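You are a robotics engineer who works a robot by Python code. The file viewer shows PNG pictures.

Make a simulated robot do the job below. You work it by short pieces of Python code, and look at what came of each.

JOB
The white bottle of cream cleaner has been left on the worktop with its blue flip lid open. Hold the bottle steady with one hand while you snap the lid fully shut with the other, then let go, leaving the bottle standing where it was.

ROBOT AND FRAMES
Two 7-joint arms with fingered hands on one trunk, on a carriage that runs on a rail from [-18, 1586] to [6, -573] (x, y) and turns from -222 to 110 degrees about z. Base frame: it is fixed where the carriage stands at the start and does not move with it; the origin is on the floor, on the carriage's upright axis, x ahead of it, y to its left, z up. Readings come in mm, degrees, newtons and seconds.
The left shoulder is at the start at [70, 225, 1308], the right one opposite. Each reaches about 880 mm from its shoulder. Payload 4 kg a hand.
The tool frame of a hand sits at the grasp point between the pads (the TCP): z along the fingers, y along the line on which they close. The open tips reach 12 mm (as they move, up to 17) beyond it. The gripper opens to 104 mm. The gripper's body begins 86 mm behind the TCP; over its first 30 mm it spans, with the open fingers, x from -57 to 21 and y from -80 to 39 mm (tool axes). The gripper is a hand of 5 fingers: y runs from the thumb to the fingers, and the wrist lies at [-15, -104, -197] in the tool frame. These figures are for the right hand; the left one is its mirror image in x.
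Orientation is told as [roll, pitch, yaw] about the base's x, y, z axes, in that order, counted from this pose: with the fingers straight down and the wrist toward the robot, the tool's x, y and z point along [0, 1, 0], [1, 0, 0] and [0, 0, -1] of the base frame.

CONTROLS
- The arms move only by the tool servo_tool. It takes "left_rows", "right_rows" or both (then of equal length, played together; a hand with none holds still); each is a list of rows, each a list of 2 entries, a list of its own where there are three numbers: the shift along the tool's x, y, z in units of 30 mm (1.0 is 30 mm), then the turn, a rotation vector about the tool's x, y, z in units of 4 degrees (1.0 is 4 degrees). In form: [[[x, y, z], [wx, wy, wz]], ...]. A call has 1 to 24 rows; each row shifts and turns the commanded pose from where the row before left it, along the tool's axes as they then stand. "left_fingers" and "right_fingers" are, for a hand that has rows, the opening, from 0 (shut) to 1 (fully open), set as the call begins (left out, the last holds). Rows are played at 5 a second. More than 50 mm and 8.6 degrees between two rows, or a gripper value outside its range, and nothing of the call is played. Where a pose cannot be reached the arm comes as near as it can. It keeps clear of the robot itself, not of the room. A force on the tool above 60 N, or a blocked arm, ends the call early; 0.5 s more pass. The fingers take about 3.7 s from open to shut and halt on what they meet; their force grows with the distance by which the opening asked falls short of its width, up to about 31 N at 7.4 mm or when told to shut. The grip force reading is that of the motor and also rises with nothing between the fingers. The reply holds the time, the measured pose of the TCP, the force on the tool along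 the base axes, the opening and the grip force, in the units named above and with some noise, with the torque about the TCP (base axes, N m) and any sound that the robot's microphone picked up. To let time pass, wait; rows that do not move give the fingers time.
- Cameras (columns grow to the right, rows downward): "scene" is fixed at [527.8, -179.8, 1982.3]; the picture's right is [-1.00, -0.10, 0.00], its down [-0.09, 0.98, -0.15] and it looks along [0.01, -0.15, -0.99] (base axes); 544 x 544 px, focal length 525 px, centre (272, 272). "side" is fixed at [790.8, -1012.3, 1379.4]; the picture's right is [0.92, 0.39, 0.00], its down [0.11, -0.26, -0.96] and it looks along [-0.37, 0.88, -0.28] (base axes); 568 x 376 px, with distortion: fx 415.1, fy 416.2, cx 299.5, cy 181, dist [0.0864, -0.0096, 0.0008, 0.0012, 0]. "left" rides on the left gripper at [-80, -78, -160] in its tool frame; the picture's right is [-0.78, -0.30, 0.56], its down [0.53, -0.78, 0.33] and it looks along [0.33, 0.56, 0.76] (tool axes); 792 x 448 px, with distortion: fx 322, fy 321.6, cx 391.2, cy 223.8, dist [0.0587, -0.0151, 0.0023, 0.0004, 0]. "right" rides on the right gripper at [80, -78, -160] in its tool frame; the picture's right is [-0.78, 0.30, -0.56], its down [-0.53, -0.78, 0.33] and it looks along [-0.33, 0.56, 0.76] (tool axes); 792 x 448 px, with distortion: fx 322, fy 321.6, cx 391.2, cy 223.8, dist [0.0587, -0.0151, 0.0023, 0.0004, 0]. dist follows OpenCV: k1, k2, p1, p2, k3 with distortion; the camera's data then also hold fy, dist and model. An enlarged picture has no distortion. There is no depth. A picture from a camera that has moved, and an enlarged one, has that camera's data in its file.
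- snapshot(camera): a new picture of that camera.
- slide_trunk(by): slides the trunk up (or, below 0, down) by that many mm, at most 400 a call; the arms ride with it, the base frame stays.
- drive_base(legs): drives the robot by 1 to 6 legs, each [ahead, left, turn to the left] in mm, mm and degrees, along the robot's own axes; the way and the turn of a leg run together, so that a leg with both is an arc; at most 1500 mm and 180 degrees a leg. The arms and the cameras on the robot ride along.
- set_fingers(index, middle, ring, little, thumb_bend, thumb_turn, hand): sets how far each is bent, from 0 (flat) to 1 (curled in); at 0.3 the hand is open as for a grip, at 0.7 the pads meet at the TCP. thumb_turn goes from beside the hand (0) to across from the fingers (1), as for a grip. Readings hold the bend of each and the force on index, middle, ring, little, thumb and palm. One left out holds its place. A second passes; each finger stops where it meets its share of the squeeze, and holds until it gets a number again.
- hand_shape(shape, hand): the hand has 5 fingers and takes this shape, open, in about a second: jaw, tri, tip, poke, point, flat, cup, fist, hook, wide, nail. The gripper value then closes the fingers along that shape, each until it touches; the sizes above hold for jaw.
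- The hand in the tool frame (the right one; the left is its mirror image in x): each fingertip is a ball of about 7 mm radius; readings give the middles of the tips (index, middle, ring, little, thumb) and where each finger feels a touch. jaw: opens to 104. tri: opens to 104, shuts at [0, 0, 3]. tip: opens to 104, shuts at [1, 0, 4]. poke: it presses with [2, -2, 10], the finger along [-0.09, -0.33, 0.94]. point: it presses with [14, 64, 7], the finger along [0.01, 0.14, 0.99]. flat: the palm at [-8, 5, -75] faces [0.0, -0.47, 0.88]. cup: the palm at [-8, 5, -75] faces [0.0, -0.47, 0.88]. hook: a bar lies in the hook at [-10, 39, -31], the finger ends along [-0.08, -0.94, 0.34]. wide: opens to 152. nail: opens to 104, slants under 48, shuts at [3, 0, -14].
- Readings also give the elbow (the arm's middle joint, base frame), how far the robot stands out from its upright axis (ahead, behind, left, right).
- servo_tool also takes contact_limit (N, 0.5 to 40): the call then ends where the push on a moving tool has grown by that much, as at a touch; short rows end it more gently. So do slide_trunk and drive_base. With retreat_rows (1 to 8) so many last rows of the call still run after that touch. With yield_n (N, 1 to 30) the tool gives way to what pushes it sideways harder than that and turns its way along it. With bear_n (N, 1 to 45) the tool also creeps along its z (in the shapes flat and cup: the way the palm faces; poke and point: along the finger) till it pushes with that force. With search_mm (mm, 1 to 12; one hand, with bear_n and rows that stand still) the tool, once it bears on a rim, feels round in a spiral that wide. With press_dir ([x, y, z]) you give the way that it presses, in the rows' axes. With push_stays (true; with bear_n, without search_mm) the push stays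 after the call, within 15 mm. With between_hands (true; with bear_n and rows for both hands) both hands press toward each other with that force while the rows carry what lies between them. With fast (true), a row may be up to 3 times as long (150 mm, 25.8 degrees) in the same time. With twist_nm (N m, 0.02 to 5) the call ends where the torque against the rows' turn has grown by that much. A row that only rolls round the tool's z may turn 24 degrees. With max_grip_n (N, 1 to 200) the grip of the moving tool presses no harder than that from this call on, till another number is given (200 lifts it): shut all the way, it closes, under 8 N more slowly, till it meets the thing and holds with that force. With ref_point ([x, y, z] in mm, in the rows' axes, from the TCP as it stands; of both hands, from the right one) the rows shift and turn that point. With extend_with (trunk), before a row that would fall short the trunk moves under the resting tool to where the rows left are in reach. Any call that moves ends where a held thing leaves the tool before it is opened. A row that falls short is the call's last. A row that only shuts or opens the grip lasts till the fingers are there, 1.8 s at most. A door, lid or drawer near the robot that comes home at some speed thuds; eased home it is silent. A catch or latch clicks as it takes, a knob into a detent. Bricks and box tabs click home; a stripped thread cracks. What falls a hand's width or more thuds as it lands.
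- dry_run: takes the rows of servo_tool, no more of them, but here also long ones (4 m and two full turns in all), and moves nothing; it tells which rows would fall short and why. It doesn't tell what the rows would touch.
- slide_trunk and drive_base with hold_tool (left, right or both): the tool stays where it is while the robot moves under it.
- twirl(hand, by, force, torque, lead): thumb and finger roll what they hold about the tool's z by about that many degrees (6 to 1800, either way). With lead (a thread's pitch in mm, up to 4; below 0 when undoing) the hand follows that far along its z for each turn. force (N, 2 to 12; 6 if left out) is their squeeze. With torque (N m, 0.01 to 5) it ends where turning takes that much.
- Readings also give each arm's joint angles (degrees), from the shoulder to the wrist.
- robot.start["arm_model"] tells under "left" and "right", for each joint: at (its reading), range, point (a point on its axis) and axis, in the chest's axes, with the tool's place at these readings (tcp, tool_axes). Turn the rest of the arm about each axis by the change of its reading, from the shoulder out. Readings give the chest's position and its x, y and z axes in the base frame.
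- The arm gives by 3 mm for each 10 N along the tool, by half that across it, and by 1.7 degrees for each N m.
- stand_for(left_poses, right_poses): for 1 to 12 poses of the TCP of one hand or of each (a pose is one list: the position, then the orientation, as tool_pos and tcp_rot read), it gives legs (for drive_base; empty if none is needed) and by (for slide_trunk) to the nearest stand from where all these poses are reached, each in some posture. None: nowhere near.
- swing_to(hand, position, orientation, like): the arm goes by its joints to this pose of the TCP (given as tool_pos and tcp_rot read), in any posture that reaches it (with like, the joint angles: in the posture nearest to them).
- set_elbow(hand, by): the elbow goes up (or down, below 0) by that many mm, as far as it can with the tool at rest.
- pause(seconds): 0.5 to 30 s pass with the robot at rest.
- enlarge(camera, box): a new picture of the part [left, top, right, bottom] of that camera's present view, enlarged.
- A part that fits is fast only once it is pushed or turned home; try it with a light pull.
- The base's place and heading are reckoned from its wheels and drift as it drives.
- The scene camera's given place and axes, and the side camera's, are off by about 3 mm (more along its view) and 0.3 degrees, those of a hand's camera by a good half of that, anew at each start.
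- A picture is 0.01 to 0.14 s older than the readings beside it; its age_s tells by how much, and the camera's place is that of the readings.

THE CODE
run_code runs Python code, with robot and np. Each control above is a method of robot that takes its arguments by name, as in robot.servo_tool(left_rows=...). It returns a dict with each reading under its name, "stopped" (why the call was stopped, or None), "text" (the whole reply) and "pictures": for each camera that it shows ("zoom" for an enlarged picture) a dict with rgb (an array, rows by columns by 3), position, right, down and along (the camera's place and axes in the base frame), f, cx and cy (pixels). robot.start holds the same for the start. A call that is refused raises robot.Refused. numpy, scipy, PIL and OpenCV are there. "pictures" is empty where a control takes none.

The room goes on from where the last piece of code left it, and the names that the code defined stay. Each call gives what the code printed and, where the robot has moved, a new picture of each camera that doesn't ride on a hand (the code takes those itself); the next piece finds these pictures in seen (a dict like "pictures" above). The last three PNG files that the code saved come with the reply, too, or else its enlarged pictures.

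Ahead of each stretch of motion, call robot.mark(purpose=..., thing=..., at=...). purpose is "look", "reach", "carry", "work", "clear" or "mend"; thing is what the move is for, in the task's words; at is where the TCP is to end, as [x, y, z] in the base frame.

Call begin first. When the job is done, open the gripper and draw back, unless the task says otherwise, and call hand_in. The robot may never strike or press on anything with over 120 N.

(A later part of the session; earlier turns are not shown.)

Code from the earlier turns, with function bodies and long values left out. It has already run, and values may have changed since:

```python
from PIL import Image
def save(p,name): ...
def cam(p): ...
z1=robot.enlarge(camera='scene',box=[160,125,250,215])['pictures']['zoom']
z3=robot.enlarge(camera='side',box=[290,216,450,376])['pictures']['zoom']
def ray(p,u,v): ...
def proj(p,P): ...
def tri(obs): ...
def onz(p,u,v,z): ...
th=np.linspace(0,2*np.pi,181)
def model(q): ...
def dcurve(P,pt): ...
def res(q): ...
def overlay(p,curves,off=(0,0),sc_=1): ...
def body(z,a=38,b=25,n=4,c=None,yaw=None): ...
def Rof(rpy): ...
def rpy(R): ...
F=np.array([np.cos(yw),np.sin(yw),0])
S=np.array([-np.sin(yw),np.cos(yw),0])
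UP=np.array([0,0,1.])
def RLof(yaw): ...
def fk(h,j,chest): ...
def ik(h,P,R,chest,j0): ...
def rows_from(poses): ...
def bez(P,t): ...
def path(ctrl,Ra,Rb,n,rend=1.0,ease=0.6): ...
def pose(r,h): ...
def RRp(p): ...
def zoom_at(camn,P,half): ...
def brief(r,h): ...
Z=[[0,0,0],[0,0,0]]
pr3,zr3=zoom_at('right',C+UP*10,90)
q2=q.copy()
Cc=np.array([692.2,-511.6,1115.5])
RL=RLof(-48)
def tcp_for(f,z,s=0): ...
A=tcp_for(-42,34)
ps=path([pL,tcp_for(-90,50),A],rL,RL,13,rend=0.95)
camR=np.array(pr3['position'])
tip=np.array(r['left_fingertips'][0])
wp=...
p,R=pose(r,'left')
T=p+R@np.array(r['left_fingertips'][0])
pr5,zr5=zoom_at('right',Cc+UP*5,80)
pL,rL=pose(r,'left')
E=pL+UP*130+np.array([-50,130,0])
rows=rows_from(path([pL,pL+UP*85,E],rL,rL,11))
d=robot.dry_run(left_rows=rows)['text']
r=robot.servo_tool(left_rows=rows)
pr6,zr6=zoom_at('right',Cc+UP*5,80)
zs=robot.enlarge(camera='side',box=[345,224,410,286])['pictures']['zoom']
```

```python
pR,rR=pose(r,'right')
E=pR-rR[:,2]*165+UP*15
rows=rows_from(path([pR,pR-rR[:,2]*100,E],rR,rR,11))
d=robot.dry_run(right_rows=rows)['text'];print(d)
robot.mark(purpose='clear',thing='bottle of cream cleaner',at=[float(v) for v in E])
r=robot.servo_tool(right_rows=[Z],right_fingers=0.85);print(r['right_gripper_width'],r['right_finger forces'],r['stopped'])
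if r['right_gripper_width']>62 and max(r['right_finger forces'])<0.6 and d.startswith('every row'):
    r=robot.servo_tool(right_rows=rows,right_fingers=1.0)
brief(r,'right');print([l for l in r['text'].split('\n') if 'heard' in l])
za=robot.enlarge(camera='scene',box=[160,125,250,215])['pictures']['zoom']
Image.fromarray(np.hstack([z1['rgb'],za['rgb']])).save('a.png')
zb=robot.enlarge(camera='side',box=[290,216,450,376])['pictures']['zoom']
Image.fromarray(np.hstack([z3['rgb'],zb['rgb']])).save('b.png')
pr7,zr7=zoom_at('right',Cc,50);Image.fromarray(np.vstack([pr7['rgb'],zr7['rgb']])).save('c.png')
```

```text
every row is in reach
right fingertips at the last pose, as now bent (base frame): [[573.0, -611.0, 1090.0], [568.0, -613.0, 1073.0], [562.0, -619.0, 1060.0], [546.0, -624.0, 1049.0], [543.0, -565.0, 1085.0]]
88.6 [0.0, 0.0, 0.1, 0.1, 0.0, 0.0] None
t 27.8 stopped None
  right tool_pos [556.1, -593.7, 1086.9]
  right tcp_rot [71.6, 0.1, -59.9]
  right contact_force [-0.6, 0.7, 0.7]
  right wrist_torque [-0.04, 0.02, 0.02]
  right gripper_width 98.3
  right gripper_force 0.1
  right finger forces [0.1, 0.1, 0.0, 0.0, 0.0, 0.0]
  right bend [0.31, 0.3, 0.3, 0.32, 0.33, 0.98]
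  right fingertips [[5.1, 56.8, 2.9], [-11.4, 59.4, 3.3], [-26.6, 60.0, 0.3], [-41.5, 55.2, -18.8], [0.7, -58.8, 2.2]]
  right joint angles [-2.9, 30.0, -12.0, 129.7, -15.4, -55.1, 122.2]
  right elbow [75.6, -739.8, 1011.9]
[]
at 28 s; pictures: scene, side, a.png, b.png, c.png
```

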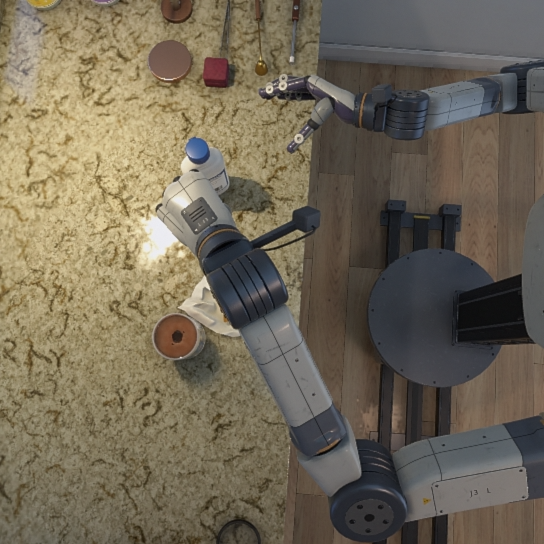

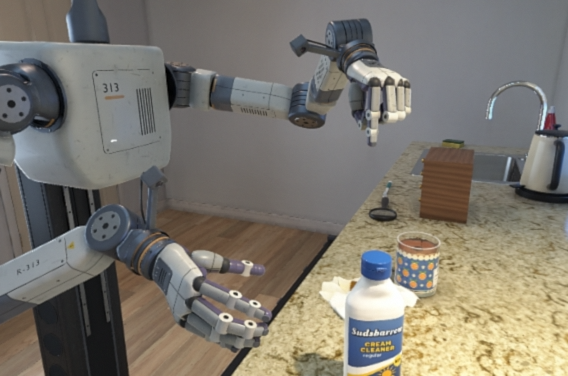

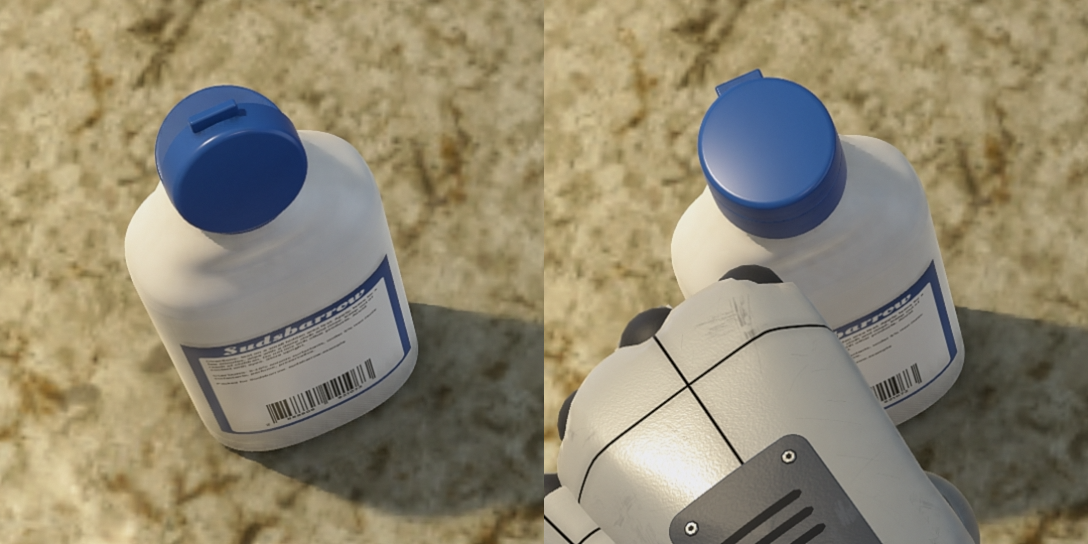

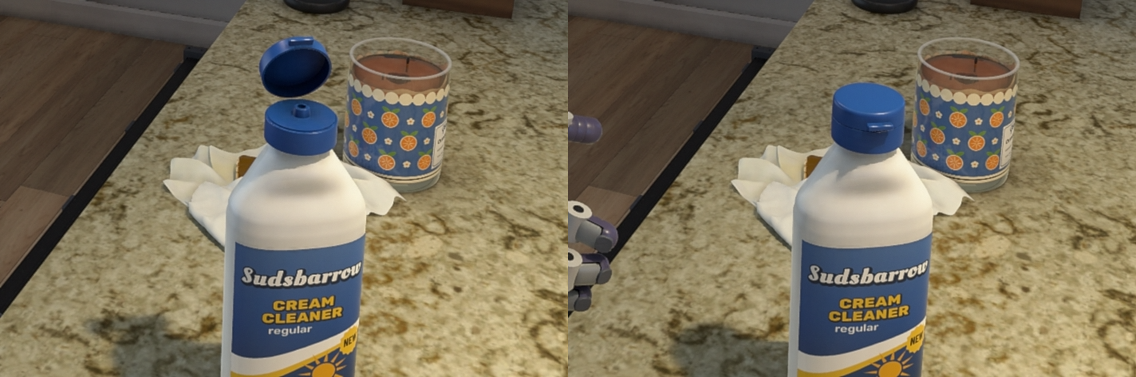

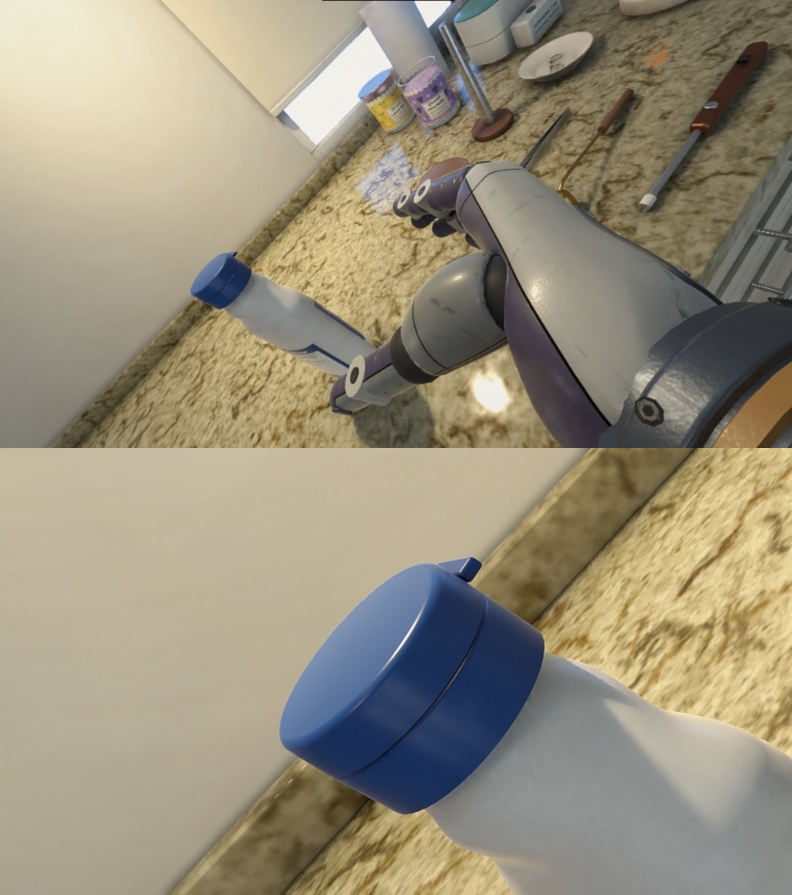

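```python
robot.mark(purpose='clear',thing='blue flip lid',at=[float(v) for v in r['left_tool_pos']])
r=robot.hand_shape(shape='jaw',hand='left');brief(r,'left')
zs=robot.enlarge(camera='side',box=[335,220,425,310])['pictures']['zoom'];save(zs,'a.png')
```

```text
t 28.7 stopped None
  left tool_pos [648.6, -387.4, 1255.1]
  left tcp_rot [-5.5, -19.4, -47.0]
  left contact_force [-0.4, 0.0, -0.4]
  left wrist_torque [0.0, -0.01, 0.0]
  left gripper_width 95.6
  left gripper_force 0.0
  left finger forces [0.0, 0.2, 0.0, 0.0, 0.1, 0.0]
  left bend [0.34, 0.36, 0.37, 0.43, 0.33, 0.97]
  left fingertips [[-5.0, 53.2, 3.4], [10.5, 52.4, 4.9], [27.3, 49.8, 1.6], [42.2, 44.8, -14.0], [0.2, -57.1, 2.3]]
  left joint angles [79.2, 21.4, -56.4, 85.5, 70.8, -61.9, 11.7]
  left elbow [396.3, -16.2, 1259.9]
at 29 s; pictures: scene, side, a.png
```

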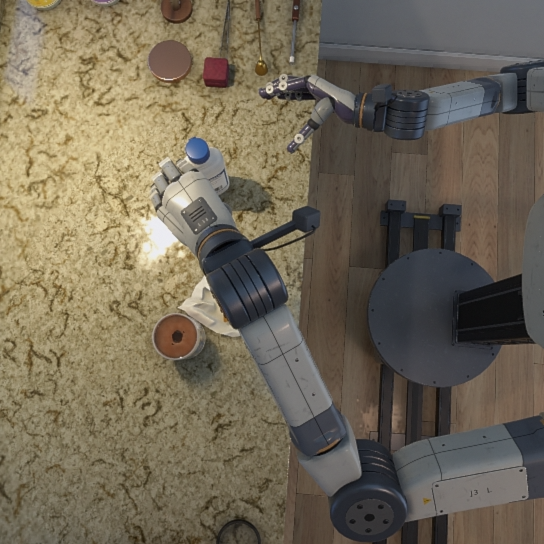

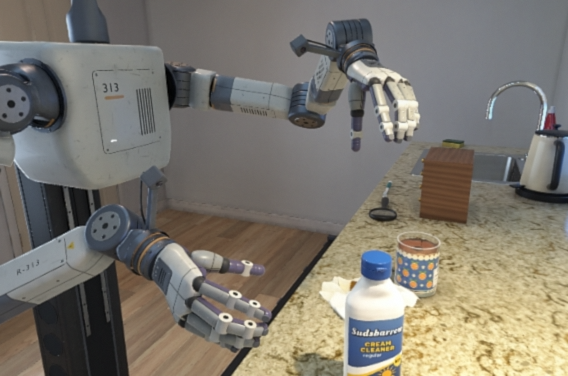

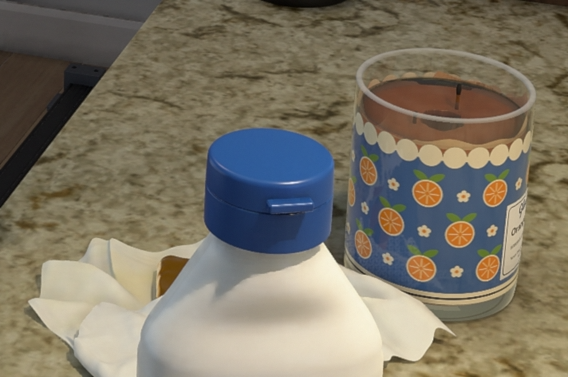

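Request:
hand_in()

```text
Handed in.
```

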